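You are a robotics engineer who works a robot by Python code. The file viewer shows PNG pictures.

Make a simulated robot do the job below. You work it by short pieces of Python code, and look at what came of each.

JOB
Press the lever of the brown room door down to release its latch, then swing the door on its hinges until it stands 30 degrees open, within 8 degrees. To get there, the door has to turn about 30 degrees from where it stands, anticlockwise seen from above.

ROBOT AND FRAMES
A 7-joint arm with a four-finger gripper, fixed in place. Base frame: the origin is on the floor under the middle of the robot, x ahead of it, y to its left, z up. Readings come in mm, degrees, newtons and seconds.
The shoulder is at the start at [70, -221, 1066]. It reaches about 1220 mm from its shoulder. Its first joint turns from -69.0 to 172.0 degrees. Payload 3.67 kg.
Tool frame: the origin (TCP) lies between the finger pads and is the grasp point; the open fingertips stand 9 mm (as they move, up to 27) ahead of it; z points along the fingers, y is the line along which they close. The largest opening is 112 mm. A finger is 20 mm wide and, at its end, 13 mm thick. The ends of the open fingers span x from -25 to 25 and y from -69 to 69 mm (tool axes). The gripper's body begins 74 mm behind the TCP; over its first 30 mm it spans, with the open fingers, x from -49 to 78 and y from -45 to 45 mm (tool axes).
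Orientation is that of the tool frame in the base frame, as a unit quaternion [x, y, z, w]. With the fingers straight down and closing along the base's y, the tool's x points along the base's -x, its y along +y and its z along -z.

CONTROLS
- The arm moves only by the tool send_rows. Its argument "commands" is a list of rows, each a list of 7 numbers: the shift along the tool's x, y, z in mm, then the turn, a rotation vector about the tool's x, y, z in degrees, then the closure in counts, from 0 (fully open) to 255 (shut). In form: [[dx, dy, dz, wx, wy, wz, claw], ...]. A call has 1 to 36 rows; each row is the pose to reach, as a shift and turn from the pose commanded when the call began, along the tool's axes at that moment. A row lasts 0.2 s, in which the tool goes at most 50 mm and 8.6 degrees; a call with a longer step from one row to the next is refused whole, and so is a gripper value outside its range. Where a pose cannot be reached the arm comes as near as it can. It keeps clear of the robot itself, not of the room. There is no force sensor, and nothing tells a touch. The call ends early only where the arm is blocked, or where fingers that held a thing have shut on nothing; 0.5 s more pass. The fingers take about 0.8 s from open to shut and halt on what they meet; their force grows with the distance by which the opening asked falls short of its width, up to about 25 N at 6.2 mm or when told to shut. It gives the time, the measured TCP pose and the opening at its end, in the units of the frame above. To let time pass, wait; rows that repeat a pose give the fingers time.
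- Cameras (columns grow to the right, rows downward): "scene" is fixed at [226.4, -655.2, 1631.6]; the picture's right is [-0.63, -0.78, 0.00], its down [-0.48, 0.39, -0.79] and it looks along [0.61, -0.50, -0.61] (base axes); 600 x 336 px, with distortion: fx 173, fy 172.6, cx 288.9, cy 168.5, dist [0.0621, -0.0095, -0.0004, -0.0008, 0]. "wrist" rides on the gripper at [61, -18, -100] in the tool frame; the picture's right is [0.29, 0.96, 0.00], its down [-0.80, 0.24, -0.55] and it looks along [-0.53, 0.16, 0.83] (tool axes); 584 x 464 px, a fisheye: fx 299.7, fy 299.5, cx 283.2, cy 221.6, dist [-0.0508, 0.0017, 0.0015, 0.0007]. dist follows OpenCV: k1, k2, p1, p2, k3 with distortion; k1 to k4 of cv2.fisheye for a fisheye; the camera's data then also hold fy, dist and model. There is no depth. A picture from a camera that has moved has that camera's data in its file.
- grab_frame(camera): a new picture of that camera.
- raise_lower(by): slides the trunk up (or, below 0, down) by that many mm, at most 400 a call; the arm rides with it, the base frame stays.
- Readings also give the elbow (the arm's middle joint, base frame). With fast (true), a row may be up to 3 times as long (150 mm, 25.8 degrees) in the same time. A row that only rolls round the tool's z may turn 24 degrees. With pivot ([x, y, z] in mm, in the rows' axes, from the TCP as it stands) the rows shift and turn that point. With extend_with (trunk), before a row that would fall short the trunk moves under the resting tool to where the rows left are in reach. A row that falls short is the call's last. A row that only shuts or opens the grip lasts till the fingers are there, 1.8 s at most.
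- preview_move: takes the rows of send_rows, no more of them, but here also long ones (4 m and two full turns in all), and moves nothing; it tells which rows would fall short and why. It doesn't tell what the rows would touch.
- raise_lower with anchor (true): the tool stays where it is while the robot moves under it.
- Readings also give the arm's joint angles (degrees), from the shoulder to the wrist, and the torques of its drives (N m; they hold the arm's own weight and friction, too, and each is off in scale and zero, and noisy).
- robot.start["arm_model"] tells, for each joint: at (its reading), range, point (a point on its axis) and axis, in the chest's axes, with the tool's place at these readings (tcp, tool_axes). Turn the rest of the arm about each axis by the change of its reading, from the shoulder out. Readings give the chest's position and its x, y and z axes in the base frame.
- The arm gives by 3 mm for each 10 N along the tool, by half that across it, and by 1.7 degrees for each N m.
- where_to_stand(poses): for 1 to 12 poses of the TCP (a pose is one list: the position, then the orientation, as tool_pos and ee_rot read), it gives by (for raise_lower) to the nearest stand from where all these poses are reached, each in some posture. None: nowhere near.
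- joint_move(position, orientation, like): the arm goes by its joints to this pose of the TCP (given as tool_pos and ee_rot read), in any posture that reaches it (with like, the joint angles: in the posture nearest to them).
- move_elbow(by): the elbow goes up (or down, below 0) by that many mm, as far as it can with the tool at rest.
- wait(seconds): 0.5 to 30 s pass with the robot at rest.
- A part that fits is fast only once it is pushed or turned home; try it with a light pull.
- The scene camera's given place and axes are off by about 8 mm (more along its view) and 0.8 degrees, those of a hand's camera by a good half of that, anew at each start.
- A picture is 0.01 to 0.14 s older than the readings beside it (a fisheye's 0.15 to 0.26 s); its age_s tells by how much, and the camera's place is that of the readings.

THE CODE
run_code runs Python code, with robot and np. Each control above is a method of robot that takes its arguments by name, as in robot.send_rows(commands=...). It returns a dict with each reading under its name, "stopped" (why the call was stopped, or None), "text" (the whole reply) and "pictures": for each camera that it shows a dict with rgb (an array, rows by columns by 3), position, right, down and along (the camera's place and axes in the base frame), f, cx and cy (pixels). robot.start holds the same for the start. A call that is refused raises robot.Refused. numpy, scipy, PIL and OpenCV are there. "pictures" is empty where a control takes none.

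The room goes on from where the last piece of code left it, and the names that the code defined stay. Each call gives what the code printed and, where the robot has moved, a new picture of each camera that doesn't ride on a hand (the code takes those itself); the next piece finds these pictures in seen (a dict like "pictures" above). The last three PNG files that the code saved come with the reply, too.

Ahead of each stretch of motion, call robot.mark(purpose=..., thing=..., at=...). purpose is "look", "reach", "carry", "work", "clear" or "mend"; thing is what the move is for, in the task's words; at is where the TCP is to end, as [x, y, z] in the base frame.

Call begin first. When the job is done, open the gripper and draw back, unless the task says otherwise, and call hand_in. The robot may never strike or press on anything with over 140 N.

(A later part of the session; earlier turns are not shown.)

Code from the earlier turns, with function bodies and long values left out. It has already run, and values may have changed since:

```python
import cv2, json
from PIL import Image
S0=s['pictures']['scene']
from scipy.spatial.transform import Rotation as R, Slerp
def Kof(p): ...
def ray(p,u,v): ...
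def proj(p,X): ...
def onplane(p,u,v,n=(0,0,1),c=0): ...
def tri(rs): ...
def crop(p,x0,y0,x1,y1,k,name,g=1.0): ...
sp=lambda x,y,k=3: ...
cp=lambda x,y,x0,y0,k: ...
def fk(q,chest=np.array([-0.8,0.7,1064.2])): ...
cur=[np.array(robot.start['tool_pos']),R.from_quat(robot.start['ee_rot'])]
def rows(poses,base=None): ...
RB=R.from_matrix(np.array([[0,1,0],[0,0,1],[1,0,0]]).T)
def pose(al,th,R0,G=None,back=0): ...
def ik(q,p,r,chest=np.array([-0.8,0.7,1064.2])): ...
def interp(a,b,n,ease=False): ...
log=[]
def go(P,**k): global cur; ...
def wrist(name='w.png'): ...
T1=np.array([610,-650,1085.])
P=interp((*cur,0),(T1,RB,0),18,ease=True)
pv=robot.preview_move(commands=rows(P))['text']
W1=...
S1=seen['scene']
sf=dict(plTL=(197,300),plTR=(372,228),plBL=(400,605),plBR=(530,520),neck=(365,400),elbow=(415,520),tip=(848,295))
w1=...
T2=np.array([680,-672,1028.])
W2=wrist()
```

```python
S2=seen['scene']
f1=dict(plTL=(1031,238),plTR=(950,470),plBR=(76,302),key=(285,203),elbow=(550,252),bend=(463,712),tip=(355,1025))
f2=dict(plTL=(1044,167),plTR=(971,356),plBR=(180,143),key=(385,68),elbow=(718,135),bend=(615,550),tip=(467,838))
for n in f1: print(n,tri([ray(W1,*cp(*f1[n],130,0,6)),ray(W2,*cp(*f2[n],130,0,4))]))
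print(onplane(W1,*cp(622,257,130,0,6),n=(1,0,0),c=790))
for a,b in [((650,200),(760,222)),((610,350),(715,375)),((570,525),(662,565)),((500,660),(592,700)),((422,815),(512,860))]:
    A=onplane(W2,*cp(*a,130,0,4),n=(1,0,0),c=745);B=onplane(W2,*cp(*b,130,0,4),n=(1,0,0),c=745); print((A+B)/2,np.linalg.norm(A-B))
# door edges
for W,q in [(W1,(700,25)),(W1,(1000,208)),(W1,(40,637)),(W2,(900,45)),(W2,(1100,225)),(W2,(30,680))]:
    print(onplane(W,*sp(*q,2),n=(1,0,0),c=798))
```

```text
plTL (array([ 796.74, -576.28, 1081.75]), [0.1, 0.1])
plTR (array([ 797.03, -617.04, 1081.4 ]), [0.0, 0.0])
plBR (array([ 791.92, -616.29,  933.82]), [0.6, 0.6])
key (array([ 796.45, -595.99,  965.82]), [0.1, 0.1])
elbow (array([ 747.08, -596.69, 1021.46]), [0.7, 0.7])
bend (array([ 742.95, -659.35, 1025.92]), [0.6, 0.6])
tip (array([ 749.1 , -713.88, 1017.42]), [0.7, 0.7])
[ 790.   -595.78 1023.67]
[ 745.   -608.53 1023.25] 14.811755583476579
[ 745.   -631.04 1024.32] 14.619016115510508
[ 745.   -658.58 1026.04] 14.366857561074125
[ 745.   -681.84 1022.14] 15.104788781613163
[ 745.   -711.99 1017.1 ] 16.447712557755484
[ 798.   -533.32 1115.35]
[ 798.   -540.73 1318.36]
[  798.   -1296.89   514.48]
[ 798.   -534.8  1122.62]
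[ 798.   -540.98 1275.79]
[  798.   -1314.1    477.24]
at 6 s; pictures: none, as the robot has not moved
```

```python
for q in [(775,320),(738,390),(812,520),(872,432)]:
    print(onplane(W2,*sp(*q,2),n=(0,0,1),c=1028.6+36.3)-np.array(log[-1]['tool_pos']))
piv=np.array([745,-596,1022.]); H=np.array([795,-1320,0.]); G=np.array([742,-683,1022.])
RG=R.from_euler('x',9,degrees=True)*RB
P=interp((*cur,90),(G,RG,130),5,ease=True)+[(G,RG,255)]
chk=P+[(*pose(a,t,RG,back=b),255) for a,t,b in[(20,0,0),(45,0,0),(45,5,0),(0,12,0),(0,20,0),(0,31,0),(0,31,90)]]
pv=robot.preview_move(commands=rows(chk))['text']; print(pv)
if 'every row' in pv:
    robot.mark(purpose='reach',thing='lever of the brown room door',at=G.tolist())
    go(P); W3=wrist()
```

```text
[11.68 31.05 36.3 ]
[13.61 12.44 36.3 ]
[-33.15  14.99  36.3 ]
[-34.29  32.92  36.3 ]
every row is in reach
t: 8.5
tool_pos: [742.0, -680.4, 1020.5]
ee_rot: [0.536, 0.462, 0.535, 0.462]
gripper_width: 16.4
joint angles: [144.2, 25.4, -39.0, 108.6, 132.8, -73.8, -57.0]
joint torques: [34.19, -20.9, -2.43, -15.35, 2.26, -2.79, 1.09]
elbow: [361.8, -465.4, 1423.0]
joints allow a turn about the tool's z of: [250.0, -150.0]
trunk travel left (down, up): [-514.0, 326.0]
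chest position: [-0.9, -1.3, 1065.0]
chest axes: [[1.0, 0.0001, -0.0005], [-0.0001, 1.0, 0.0009], [0.0005, -0.0009, 1.0]]
err [ 0.   2.6 -1.5] [-0.57  0.06 -0.05]
at 8 s; pictures: scene, w.png
```

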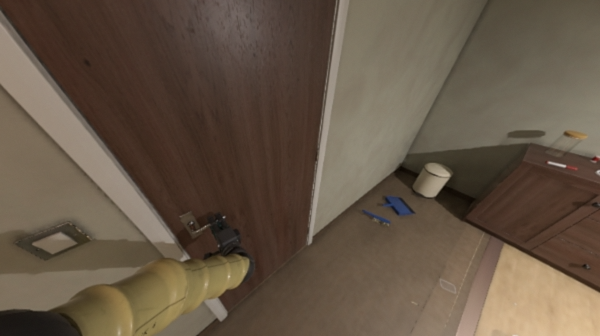

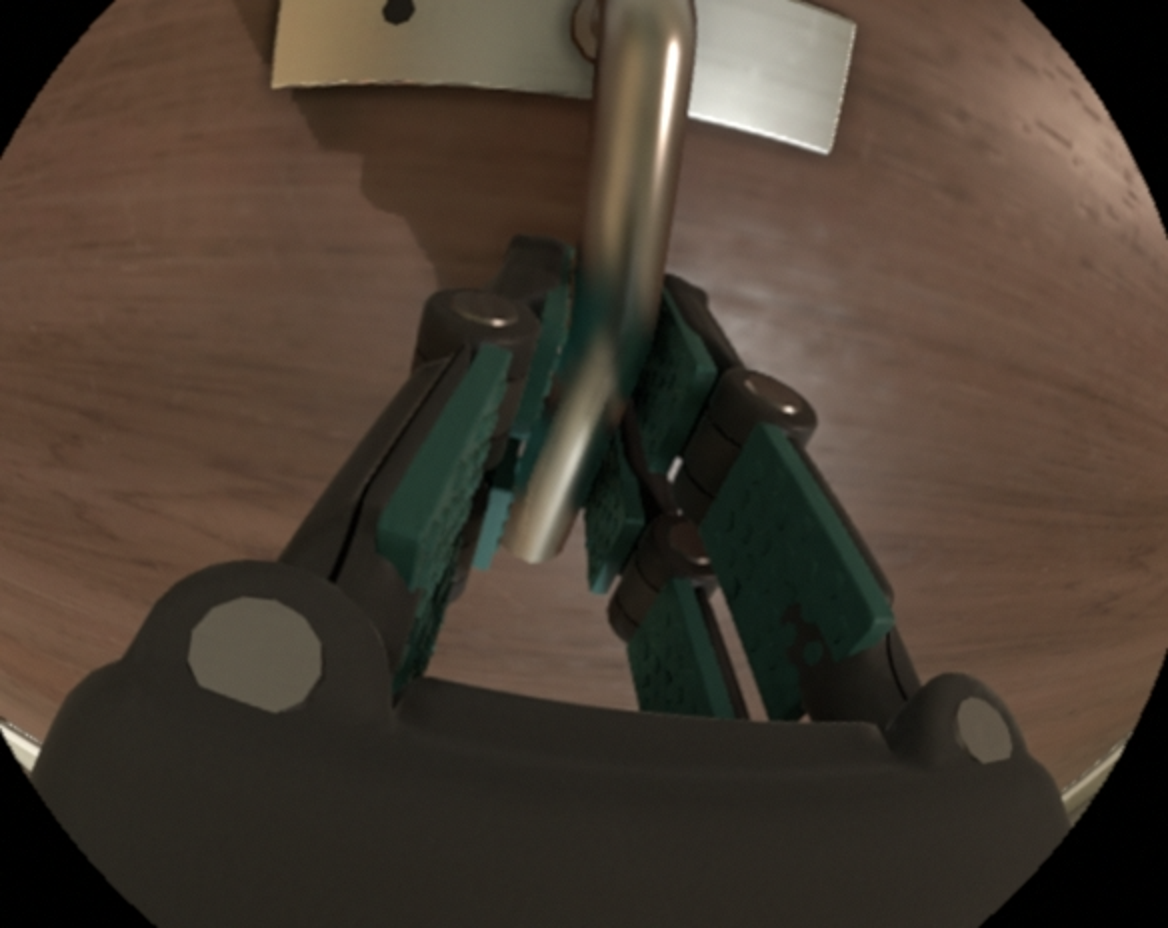

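```python
piv=np.array([745,-597,1021.])
P=[(*pose(a,0,RG),255) for a in (3,8,14,20,26,30)]
robot.mark(purpose='work',thing='lever of the brown room door',at=P[-1][0].tolist())
go(P); W4=wrist()
def wrench(r,r0):
    q=np.array(r['joint angles']); p0,rr,_=fk(q); J=np.zeros((6,7))
    for i in range(7):
        d=q.copy(); d[i]+=.01; p1,r1,_=fk(d); J[:,i]=np.r_[(p1-p0)/1000,(r1*rr.inv()).as_rotvec()]/np.radians(.01)
    w=np.array([.3,.3,.5,.5,1,1,1]); dt=np.array(r['joint torques'])-r0['joint torques']
    return np.linalg.lstsq(J.T*w[:,None],dt*w,rcond=None)[0]
print(wrench(log[2],log[1]),wrench(log[-1],log[1]))
```

```text
t: 10.1
tool_pos: [741.9, -670.1, 981.2]
ee_rot: [0.636, 0.307, 0.637, 0.308]
gripper_width: 16.4
joint angles: [146.4, 34.0, -32.8, 109.1, 130.7, -69.4, -36.6]
joint torques: [27.71, -21.09, -0.57, -9.18, 0.82, -1.11, 0.45]
elbow: [327.1, -527.0, 1400.4]
joints allow a turn about the tool's z of: [230.0, -180.0]
trunk travel left (down, up): [-514.0, 326.0]
chest position: [0.1, 0.2, 1067.4]
chest axes: [[1.0, 0.0001, -0.0003], [-0.0001, 1.0, 0.0003], [0.0003, -0.0003, 1.0]]
err [-0.1   1.88  2.33] [-0.57 -0.11 -0.04]
[ 5.73 -2.43  6.43  0.81 -0.18  0.4 ] [ 4.76  6.52 -1.62  0.09  0.14 -0.98]
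at 10 s; pictures: scene, w.png
```

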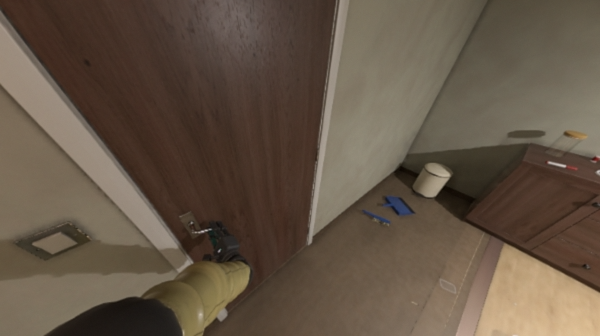

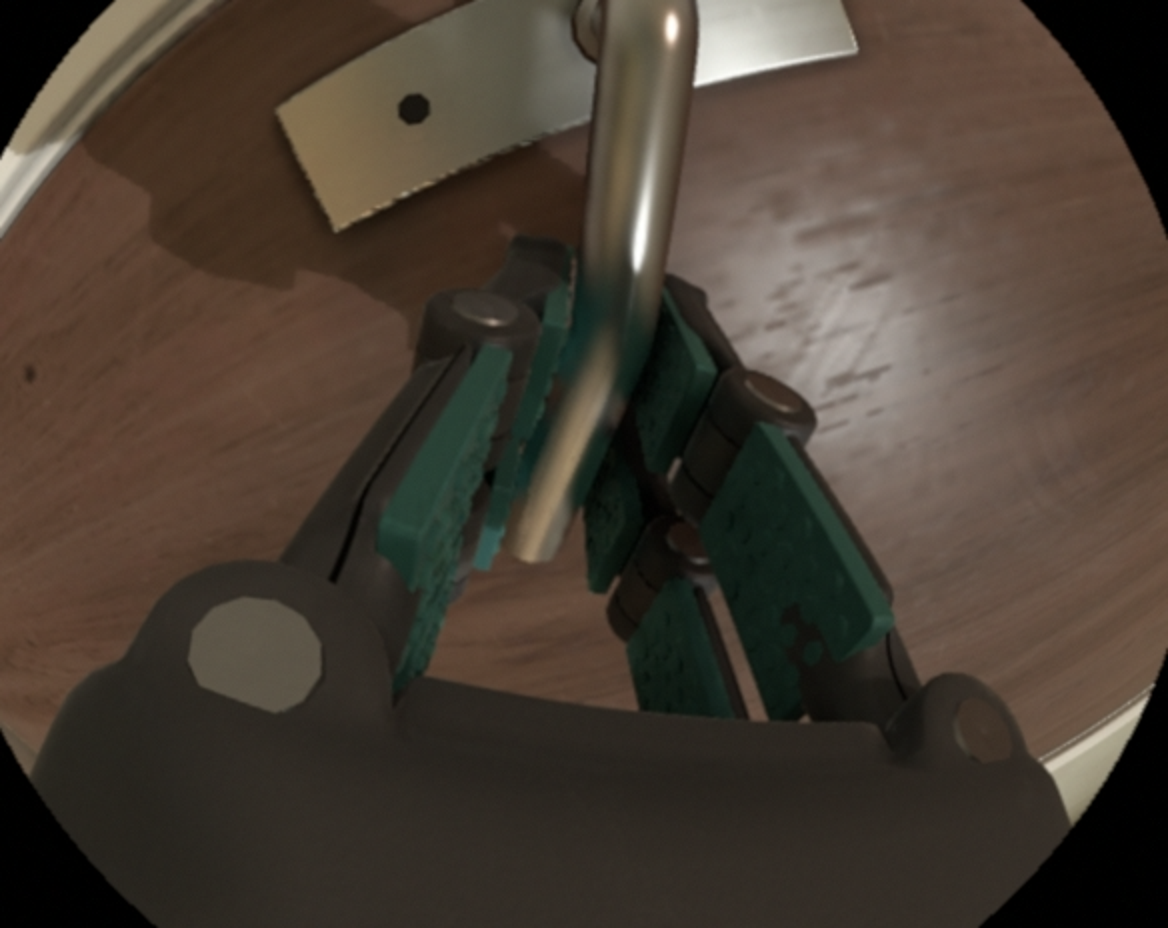

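```python
al=30
robot.mark(purpose='work',thing='lever of the brown room door',at=pose(45,0,RG)[0].tolist())
ref=log[-1]
while al<45:
    al+=5
    r=go([(*pose(al,0,RG),255)]); w=wrench(r,ref); t=-cur[1].apply([0,1,0])
    lag=(cur[0]-np.array(r['tool_pos']))@t
    print(al,'w',w,'tang',w[:3]@t,'lag',lag,'\n')
    if r['stopped'] or w[:3]@t>8 or lag>4.6 or r['gripper_width']>17.5: break
W5=wrist()
```

```text
t: 10.9
tool_pos: [740.3, -666.0, 975.3]
ee_rot: [0.65, 0.277, 0.65, 0.28]
gripper_width: 15.7
joint angles: [146.8, 35.4, -31.7, 109.4, 130.5, -68.6, -33.2]
joint torques: [27.41, -21.22, -1.12, -9.11, 1.15, -0.6, 0.65]
elbow: [323.5, -538.4, 1394.1]
joints allow a turn about the tool's z of: [230.0, -180.0]
trunk travel left (down, up): [-514.0, 326.0]
chest position: [-0.0, 0.4, 1067.4]
chest axes: [[1.0, 0.0001, -0.0002], [-0.0001, 1.0, 0.0002], [0.0002, -0.0002, 1.0]]
err [-1.7   2.02  2.81] [-0.39 -0.09 -0.22]
35 w [ 0.09 -0.4   0.76  0.18  0.62 -0.3 ] tang -0.8252269845479633 lag 0.6165463521394335 

t: 11.4
tool_pos: [741.6, -662.4, 971.7]
ee_rot: [0.66, 0.251, 0.661, 0.255]
gripper_width: 16.3
joint angles: [147.0, 36.2, -30.9, 109.6, 130.6, -68.1, -30.1]
joint torques: [22.02, -19.62, 1.76, -6.1, -0.13, 0.2, 0.91]
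elbow: [319.2, -545.1, 1390.9]
joints allow a turn about the tool's z of: [220.0, -190.0]
trunk travel left (down, up): [-514.0, 326.0]
chest position: [-1.0, -0.3, 1066.0]
chest axes: [[1.0, -0.0004, 0.0003], [0.0004, 1.0, 0.0001], [-0.0003, -0.0001, 1.0]]
err [-0.4   1.12  5.21] [-0.92 -0.19 -0.28]
40 w [  6.12   2.98 -10.16   0.44  -0.71   0.25] tang 8.914781681114755 lag 2.5732440832823023
at 11 s; pictures: scene, w.png
```

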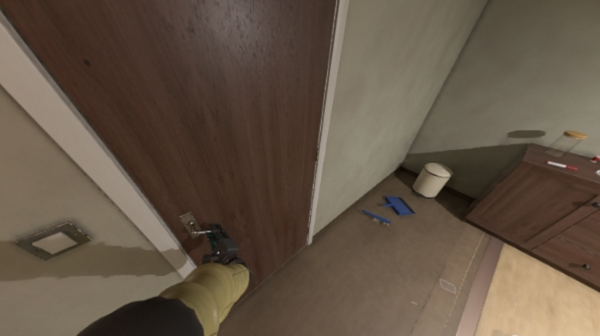

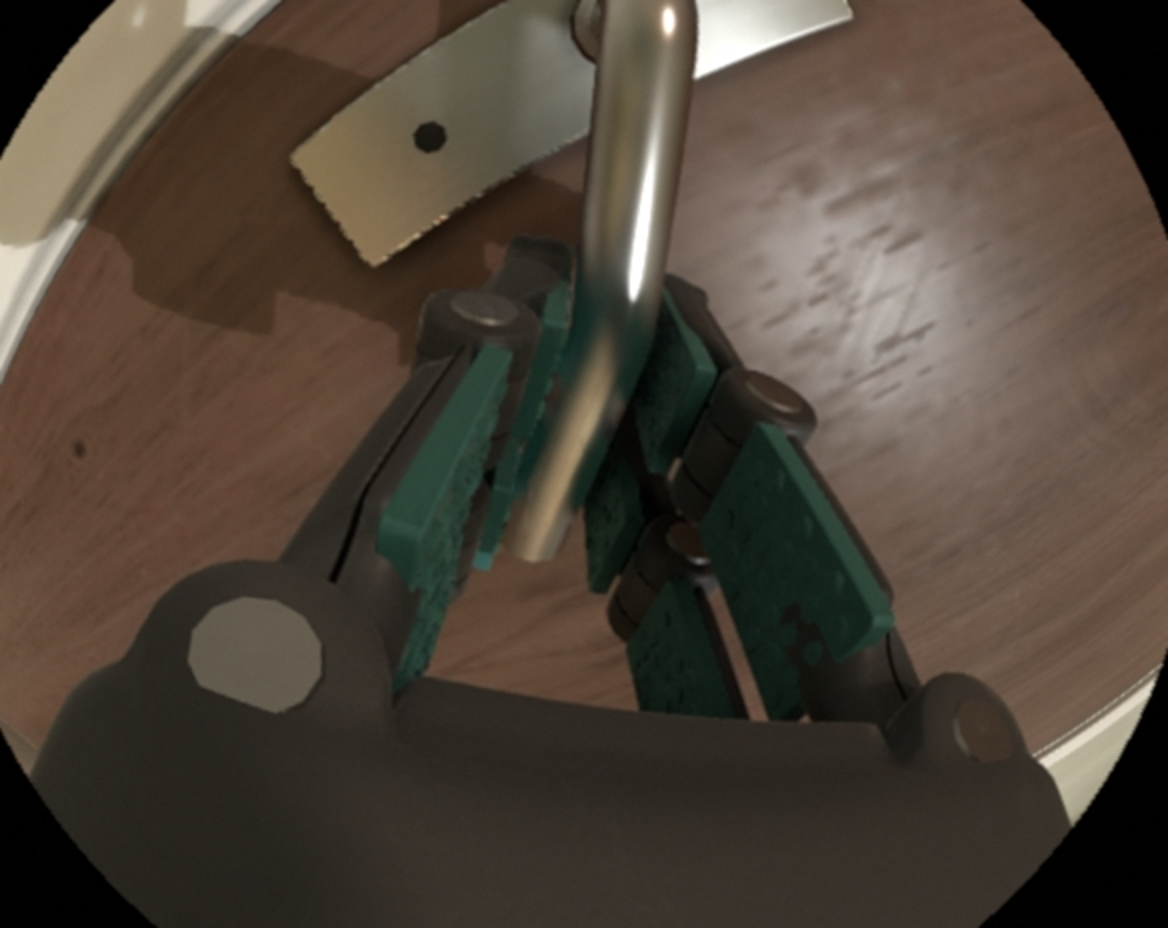

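```python
P=[(*pose(40,t,RG),255) for t in (0.4,0.8,1.2)]
robot.mark(purpose='work',thing='brown room door',at=P[-1][0].tolist())
r=go(P); print(wrench(r,ref)); W6=wrist()
```

```text
t: 12.4
tool_pos: [728.1, -664.6, 969.5]
ee_rot: [0.657, 0.258, 0.663, 0.248]
gripper_width: 16.3
joint angles: [148.1, 36.7, -32.5, 110.4, 128.1, -69.0, -29.6]
joint torques: [24.6, -21.13, 2.52, -5.83, 0.4, -0.66, 0.66]
elbow: [309.8, -550.5, 1391.2]
joints allow a turn about the tool's z of: [220.0, -190.0]
trunk travel left (down, up): [-514.0, 326.0]
chest position: [-0.9, -0.8, 1065.9]
chest axes: [[1.0, 0.0, 0.0003], [0.0, 1.0, 0.0005], [-0.0003, -0.0005, 1.0]]
err [-0.16  0.18  3.01] [-0.95 -0.18 -0.27]
[ 3.25  7.07 -5.84  0.2  -0.71 -1.13]
at 12 s; pictures: scene, w.png
```

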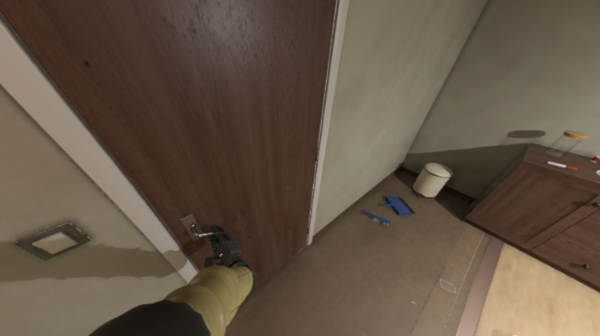

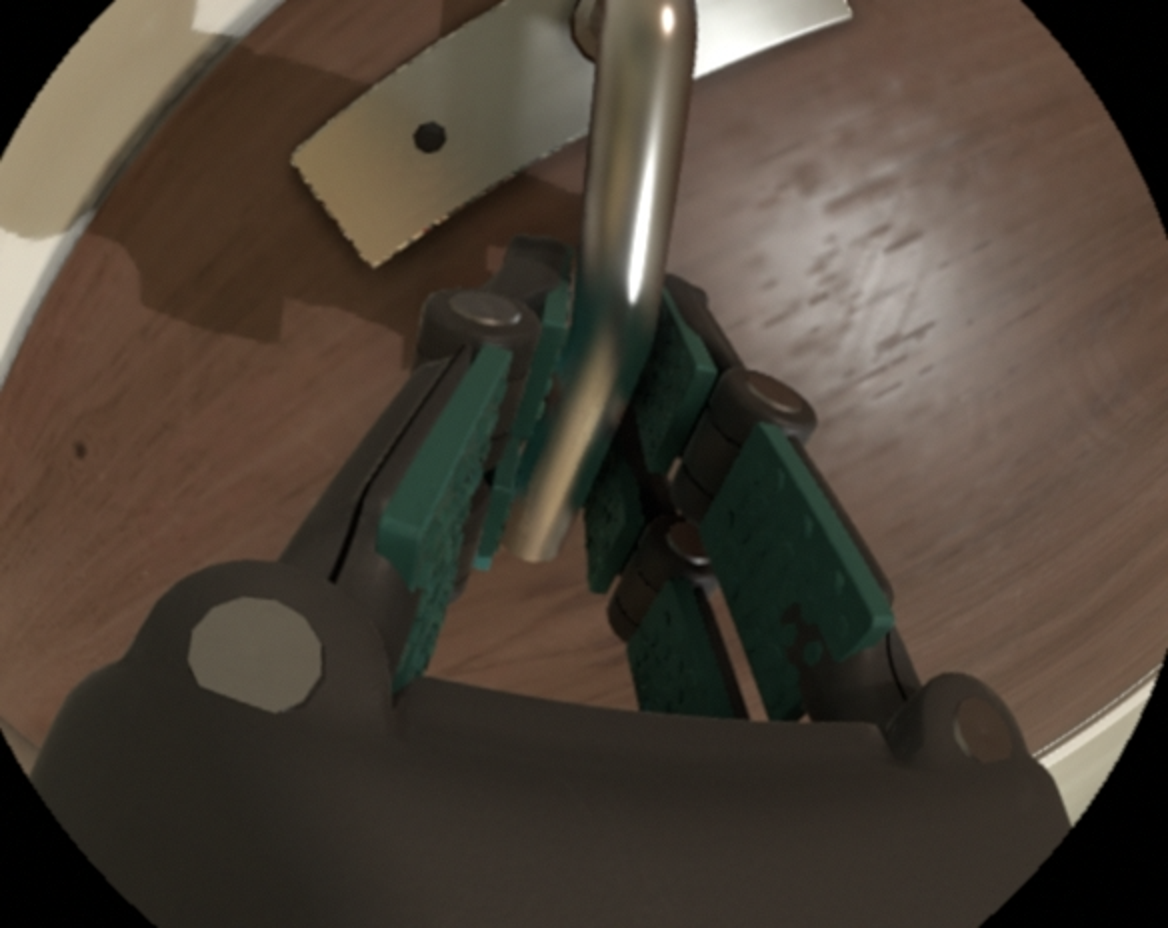

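```python
ths=[1.7,2.5,3.5,4.7,6,7.3,8.6,9.9,11.2,12.5,13.7,14.7,15.5,16]
als=[40,40,39,39,38,35,30,25,20,15,10,6,3,2]
P=[(*pose(a,t,RG),255) for a,t in zip(als,ths)]
pv=robot.preview_move(commands=rows(P+[(*pose(2,t,RG,back=b),255) for t,b in[(23,0),(30,0),(30,100)]]))['text']; print(pv)
if 'every row' in pv:
    robot.mark(purpose='work',thing='brown room door',at=P[-1][0].tolist())
    r=go(P); print(wrench(r,ref)); W7=wrist()
```

```text
every row is in reach
t: 16.1
tool_pos: [568.0, -720.5, 1018.5]
ee_rot: [0.473, 0.527, 0.597, 0.375]
gripper_width: 16.0
joint angles: [154.6, 34.5, -56.4, 110.8, 101.7, -88.3, -52.5]
joint torques: [24.19, -30.45, -1.98, -13.11, 2.74, -2.82, 1.03]
elbow: [263.8, -541.7, 1426.7]
joints allow a turn about the tool's z of: [220.0, -130.0]
trunk travel left (down, up): [-514.0, 326.0]
chest position: [0.7, -1.7, 1064.4]
chest axes: [[1.0, 0.0001, -0.0006], [-0.0001, 1.0, 0.0011], [0.0006, -0.0011, 1.0]]
err [-0.47  1.77 -0.5 ] [-1.25 -0.09 -0.04]
[-0.25 -2.96 12.27  0.06  1.3  -0.21]
at 16 s; pictures: scene, w.png
```

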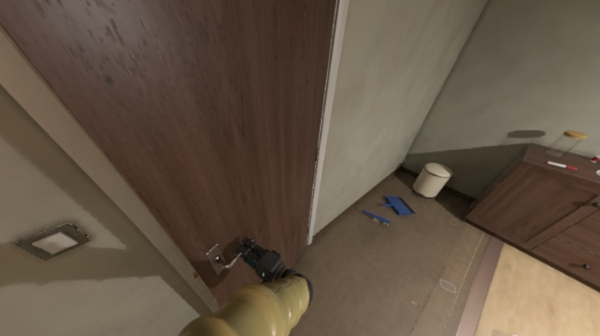

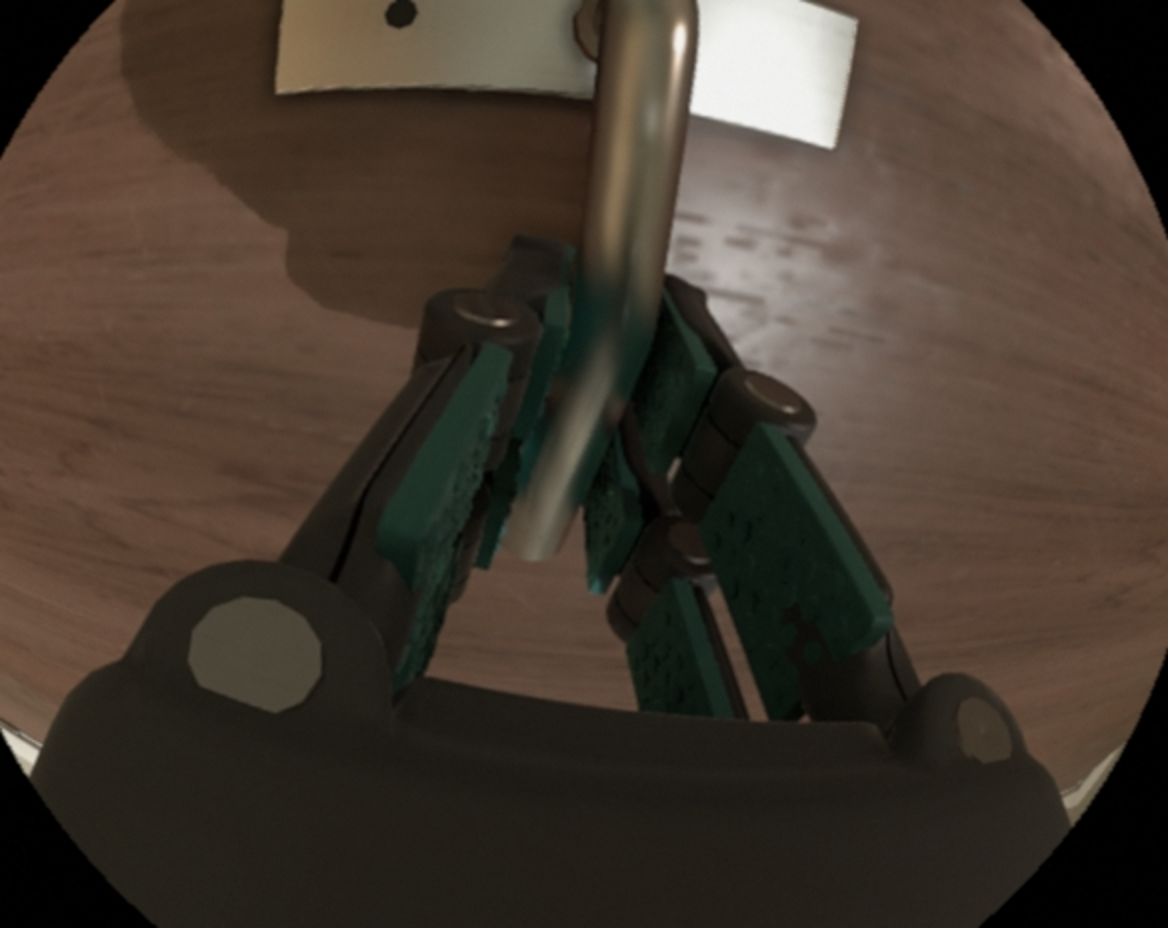

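```python
ths=[16.5,17.3,18.4,19.7,21.1,22.5,23.9,25.3,26.6,27.8,28.7,29.4,29.8,30]
P=[(*pose(2,t,RG),255) for t in ths]
robot.mark(purpose='work',thing='brown room door',at=P[-1][0].tolist())
r=go(P); print(wrench(r,ref)); W8=wrist()
print(robot.preview_move(commands=rows([(*pose(2,30,RG,back=b),0) for b in (30,60,80,100,120)]))['text'])
```

```text
t: 19.2
tool_pos: [428.8, -794.5, 1018.5]
ee_rot: [0.402, 0.582, 0.641, 0.3]
gripper_width: 16.0
joint angles: [157.8, 41.3, -70.7, 100.9, 81.3, -105.6, -49.6]
joint torques: [15.7, -37.2, -3.15, -12.97, 3.02, -2.68, 1.23]
elbow: [221.1, -589.9, 1401.7]
joints allow a turn about the tool's z of: [220.0, -120.0]
trunk travel left (down, up): [-514.0, 326.0]
chest position: [0.6, -12.3, 1067.0]
chest axes: [[1.0, 0.0001, -0.0003], [-0.0001, 0.9999, 0.0118], [0.0003, -0.0118, 0.9999]]
err [-1.79  0.33 -0.5 ] [-1.24 -0.75  0.29]
[-1.51  3.28 22.35 -1.09  3.78 -2.02]
every row is in reach
at 19 s; pictures: scene, w.png
```

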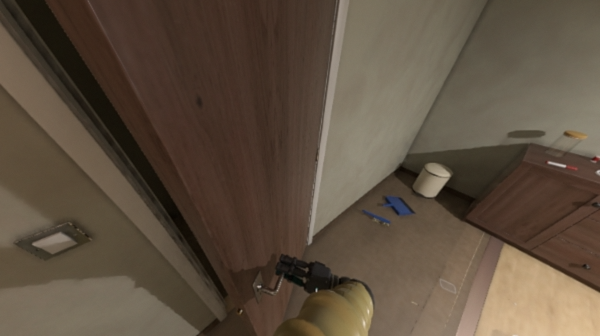

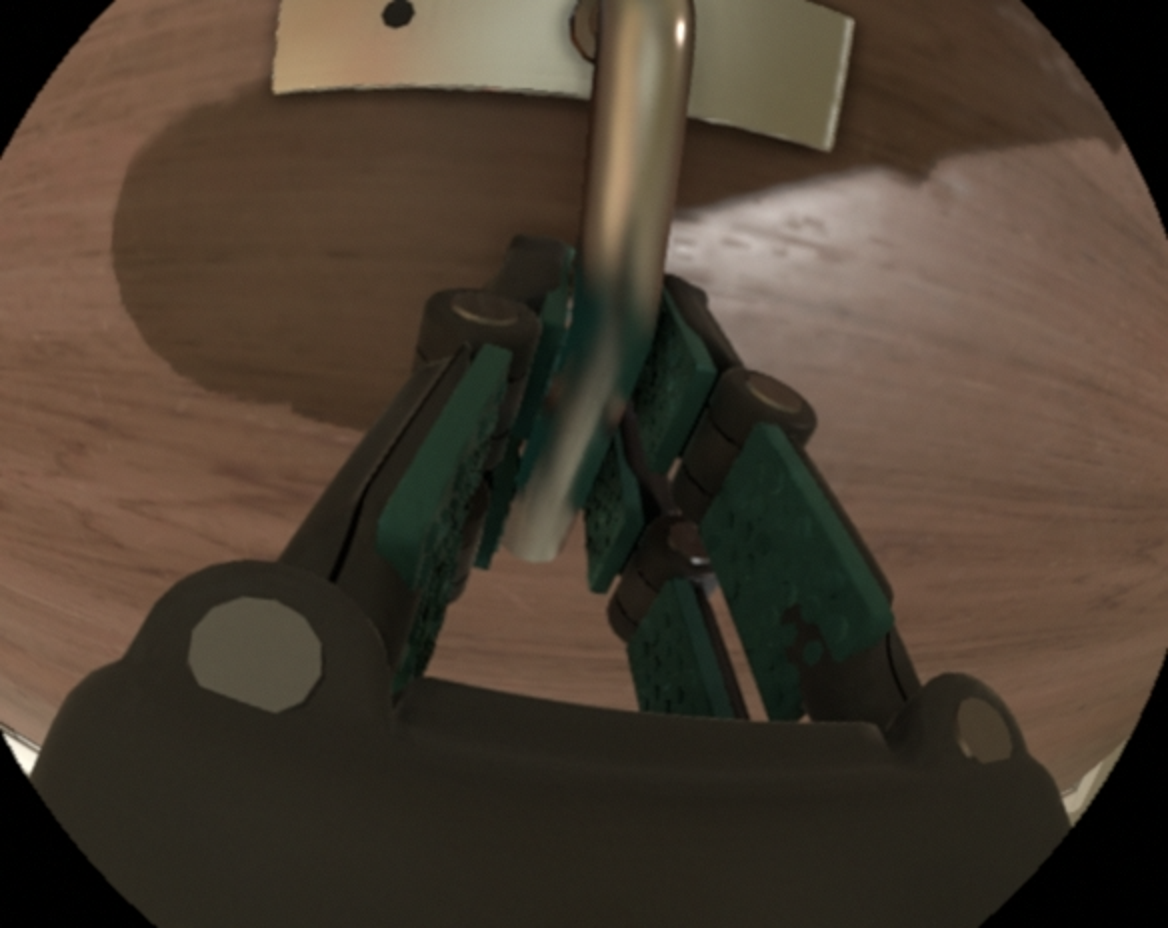

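```python
P=[(*pose(2,30,RG),120)]
for b,yw,g in [(10,0,70),(32,0,20),(60,-3,0),(88,-7,0),(110,-10,0),(120,-12,0)]:
    p,rr=pose(2,30,RG,back=b); P.append((p,R.from_euler('z',yw,degrees=True)*rr,g))
pv=robot.preview_move(commands=rows(P))['text']; print(pv)
if 'every row' in pv:
    robot.mark(purpose='clear',thing='lever of the brown room door',at=P[-1][0].tolist())
    r=go(P); W9=wrist()
```

```text
every row is in reach
t: 21.7
tool_pos: [325.1, -850.6, 1022.6]
ee_rot: [0.468, 0.529, 0.611, 0.357]
gripper_width: 111.9
joint angles: [161.7, 43.1, -84.1, 102.0, 85.8, -109.2, -48.3]
joint torques: [7.35, -36.55, -5.36, -11.14, 1.27, -1.59, 0.47]
elbow: [183.2, -604.2, 1401.4]
joints allow a turn about the tool's z of: [220.0, -120.0]
trunk travel left (down, up): [-514.0, 326.0]
chest position: [0.2, -14.9, 1066.9]
chest axes: [[1.0, 0.0, -0.0001], [0.0, 0.9999, 0.0144], [0.0001, -0.0144, 0.9999]]
err [-1.57  4.23  3.6 ] [ 0.23 -0.04  0.2 ]
at 22 s; pictures: scene, w.png
```

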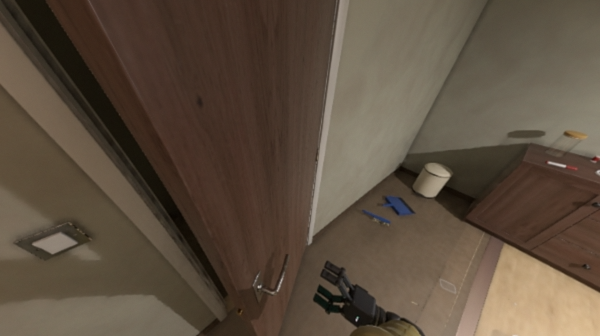

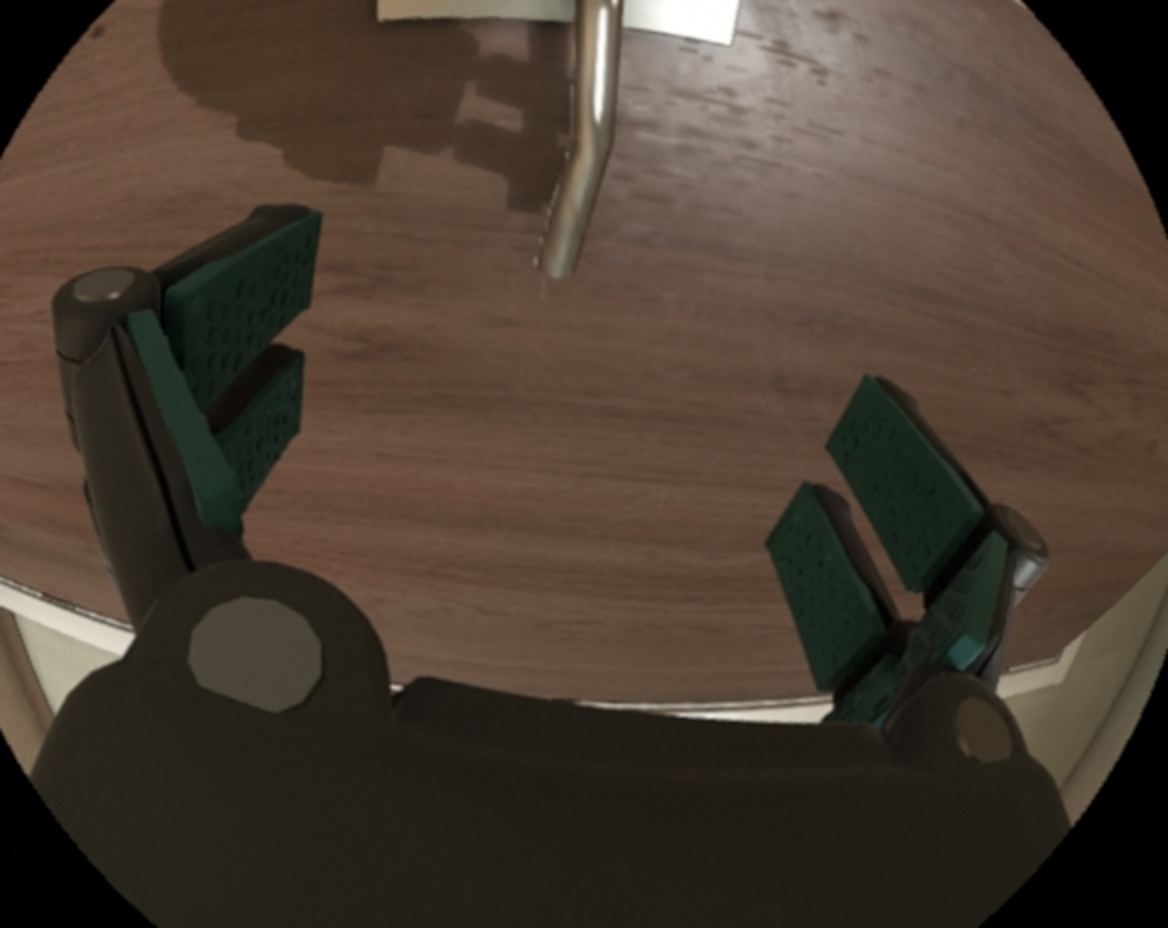

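```python
Sa=seen['scene']; robot.wait(seconds=1.5)
Sb=robot.grab_frame(camera='scene')['pictures']['scene']; Wb=robot.grab_frame(camera='wrist')['pictures']['wrist']
g=lambda p:cv2.cvtColor(p['rgb'],cv2.COLOR_RGB2GRAY).astype(np.float32)
print('drift px',cv2.phaseCorrelate(g(W9)[0:160,180:380],g(Wb)[0:160,180:380]))
A=onplane(Sb,306,245); B=onplane(Sb,277,333); print(A,B,'foot angle',np.degrees(np.arctan2(-(B-A)[0],(B-A)[1])))
for t in (28,30,32):
    d=R.from_euler('z',t,degrees=True); print(t,proj(Wb,d.apply(np.array([[797,-617,1081.4],[749,-714,1017.4]])-H)+H).ravel()*2+.5)
crop(Sb,200,200,400,336,6,'a.png',0.7)
```

```text
drift px ((3.3699756705026545, -1.2351182918860815), 0.5414330267906189)
[  812.15 -1344.11     0.  ] [ 496.89 -771.69    0.  ] foot angle 28.843206176790233
28 [722.34  36.11 560.4  236.13]
30 [735.06  40.93 558.56 261.35]
32 [749.81  48.78 556.29 292.41]
at 23 s; pictures: scene, a.png
```

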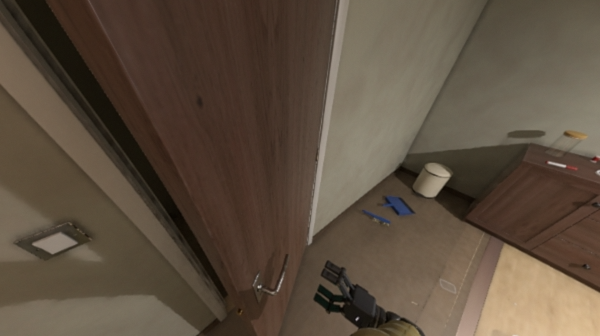

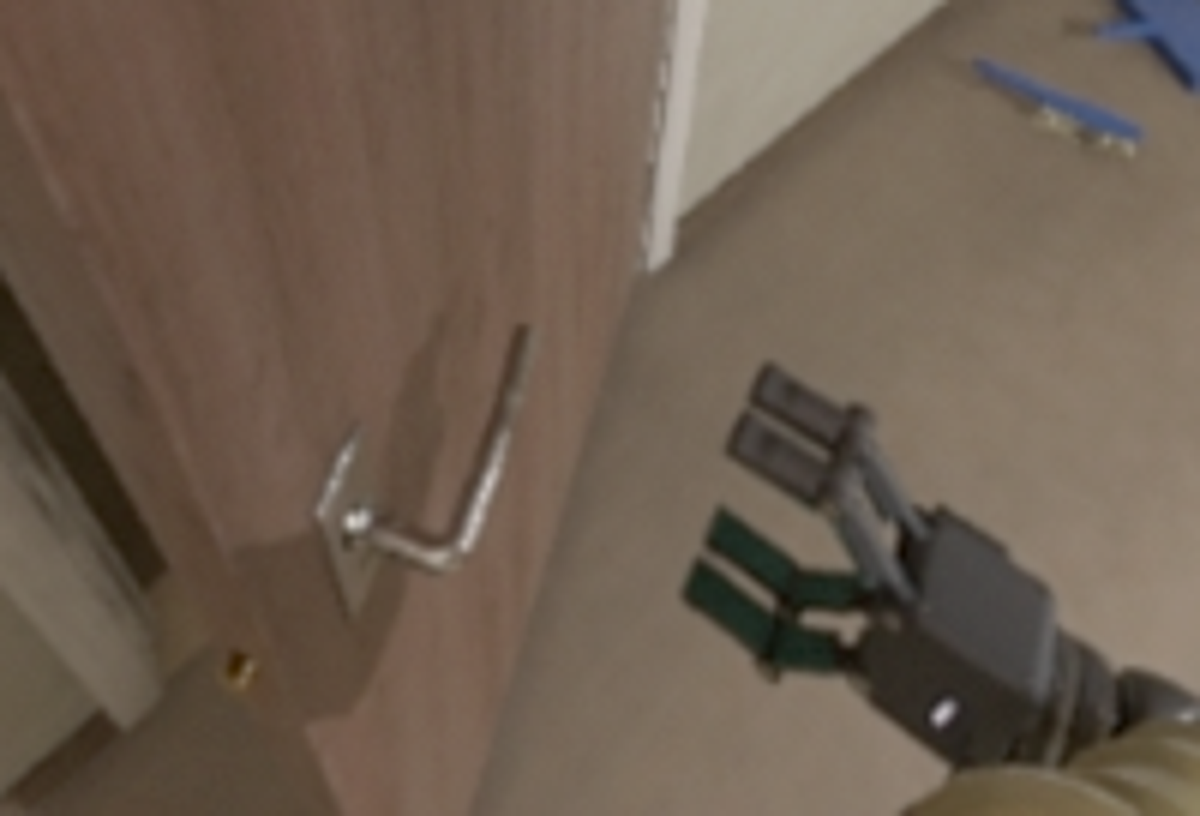

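```python
print('scene lever shift',cv2.phaseCorrelate(g(Sa)[248:312,232:296],g(Sb)[248:312,232:296]))
print('wrist cam moved',Wb['position']-W9['position'])
```

```text
scene lever shift ((-0.03827508466234519, 0.04676547038205214), 0.9861648664809763)
wrist cam moved [ 1.1 -2.9 -1.6]
at 23 s; pictures: none, as the robot has not moved
```

Request:
hand_in()

```text
Handed in.
```

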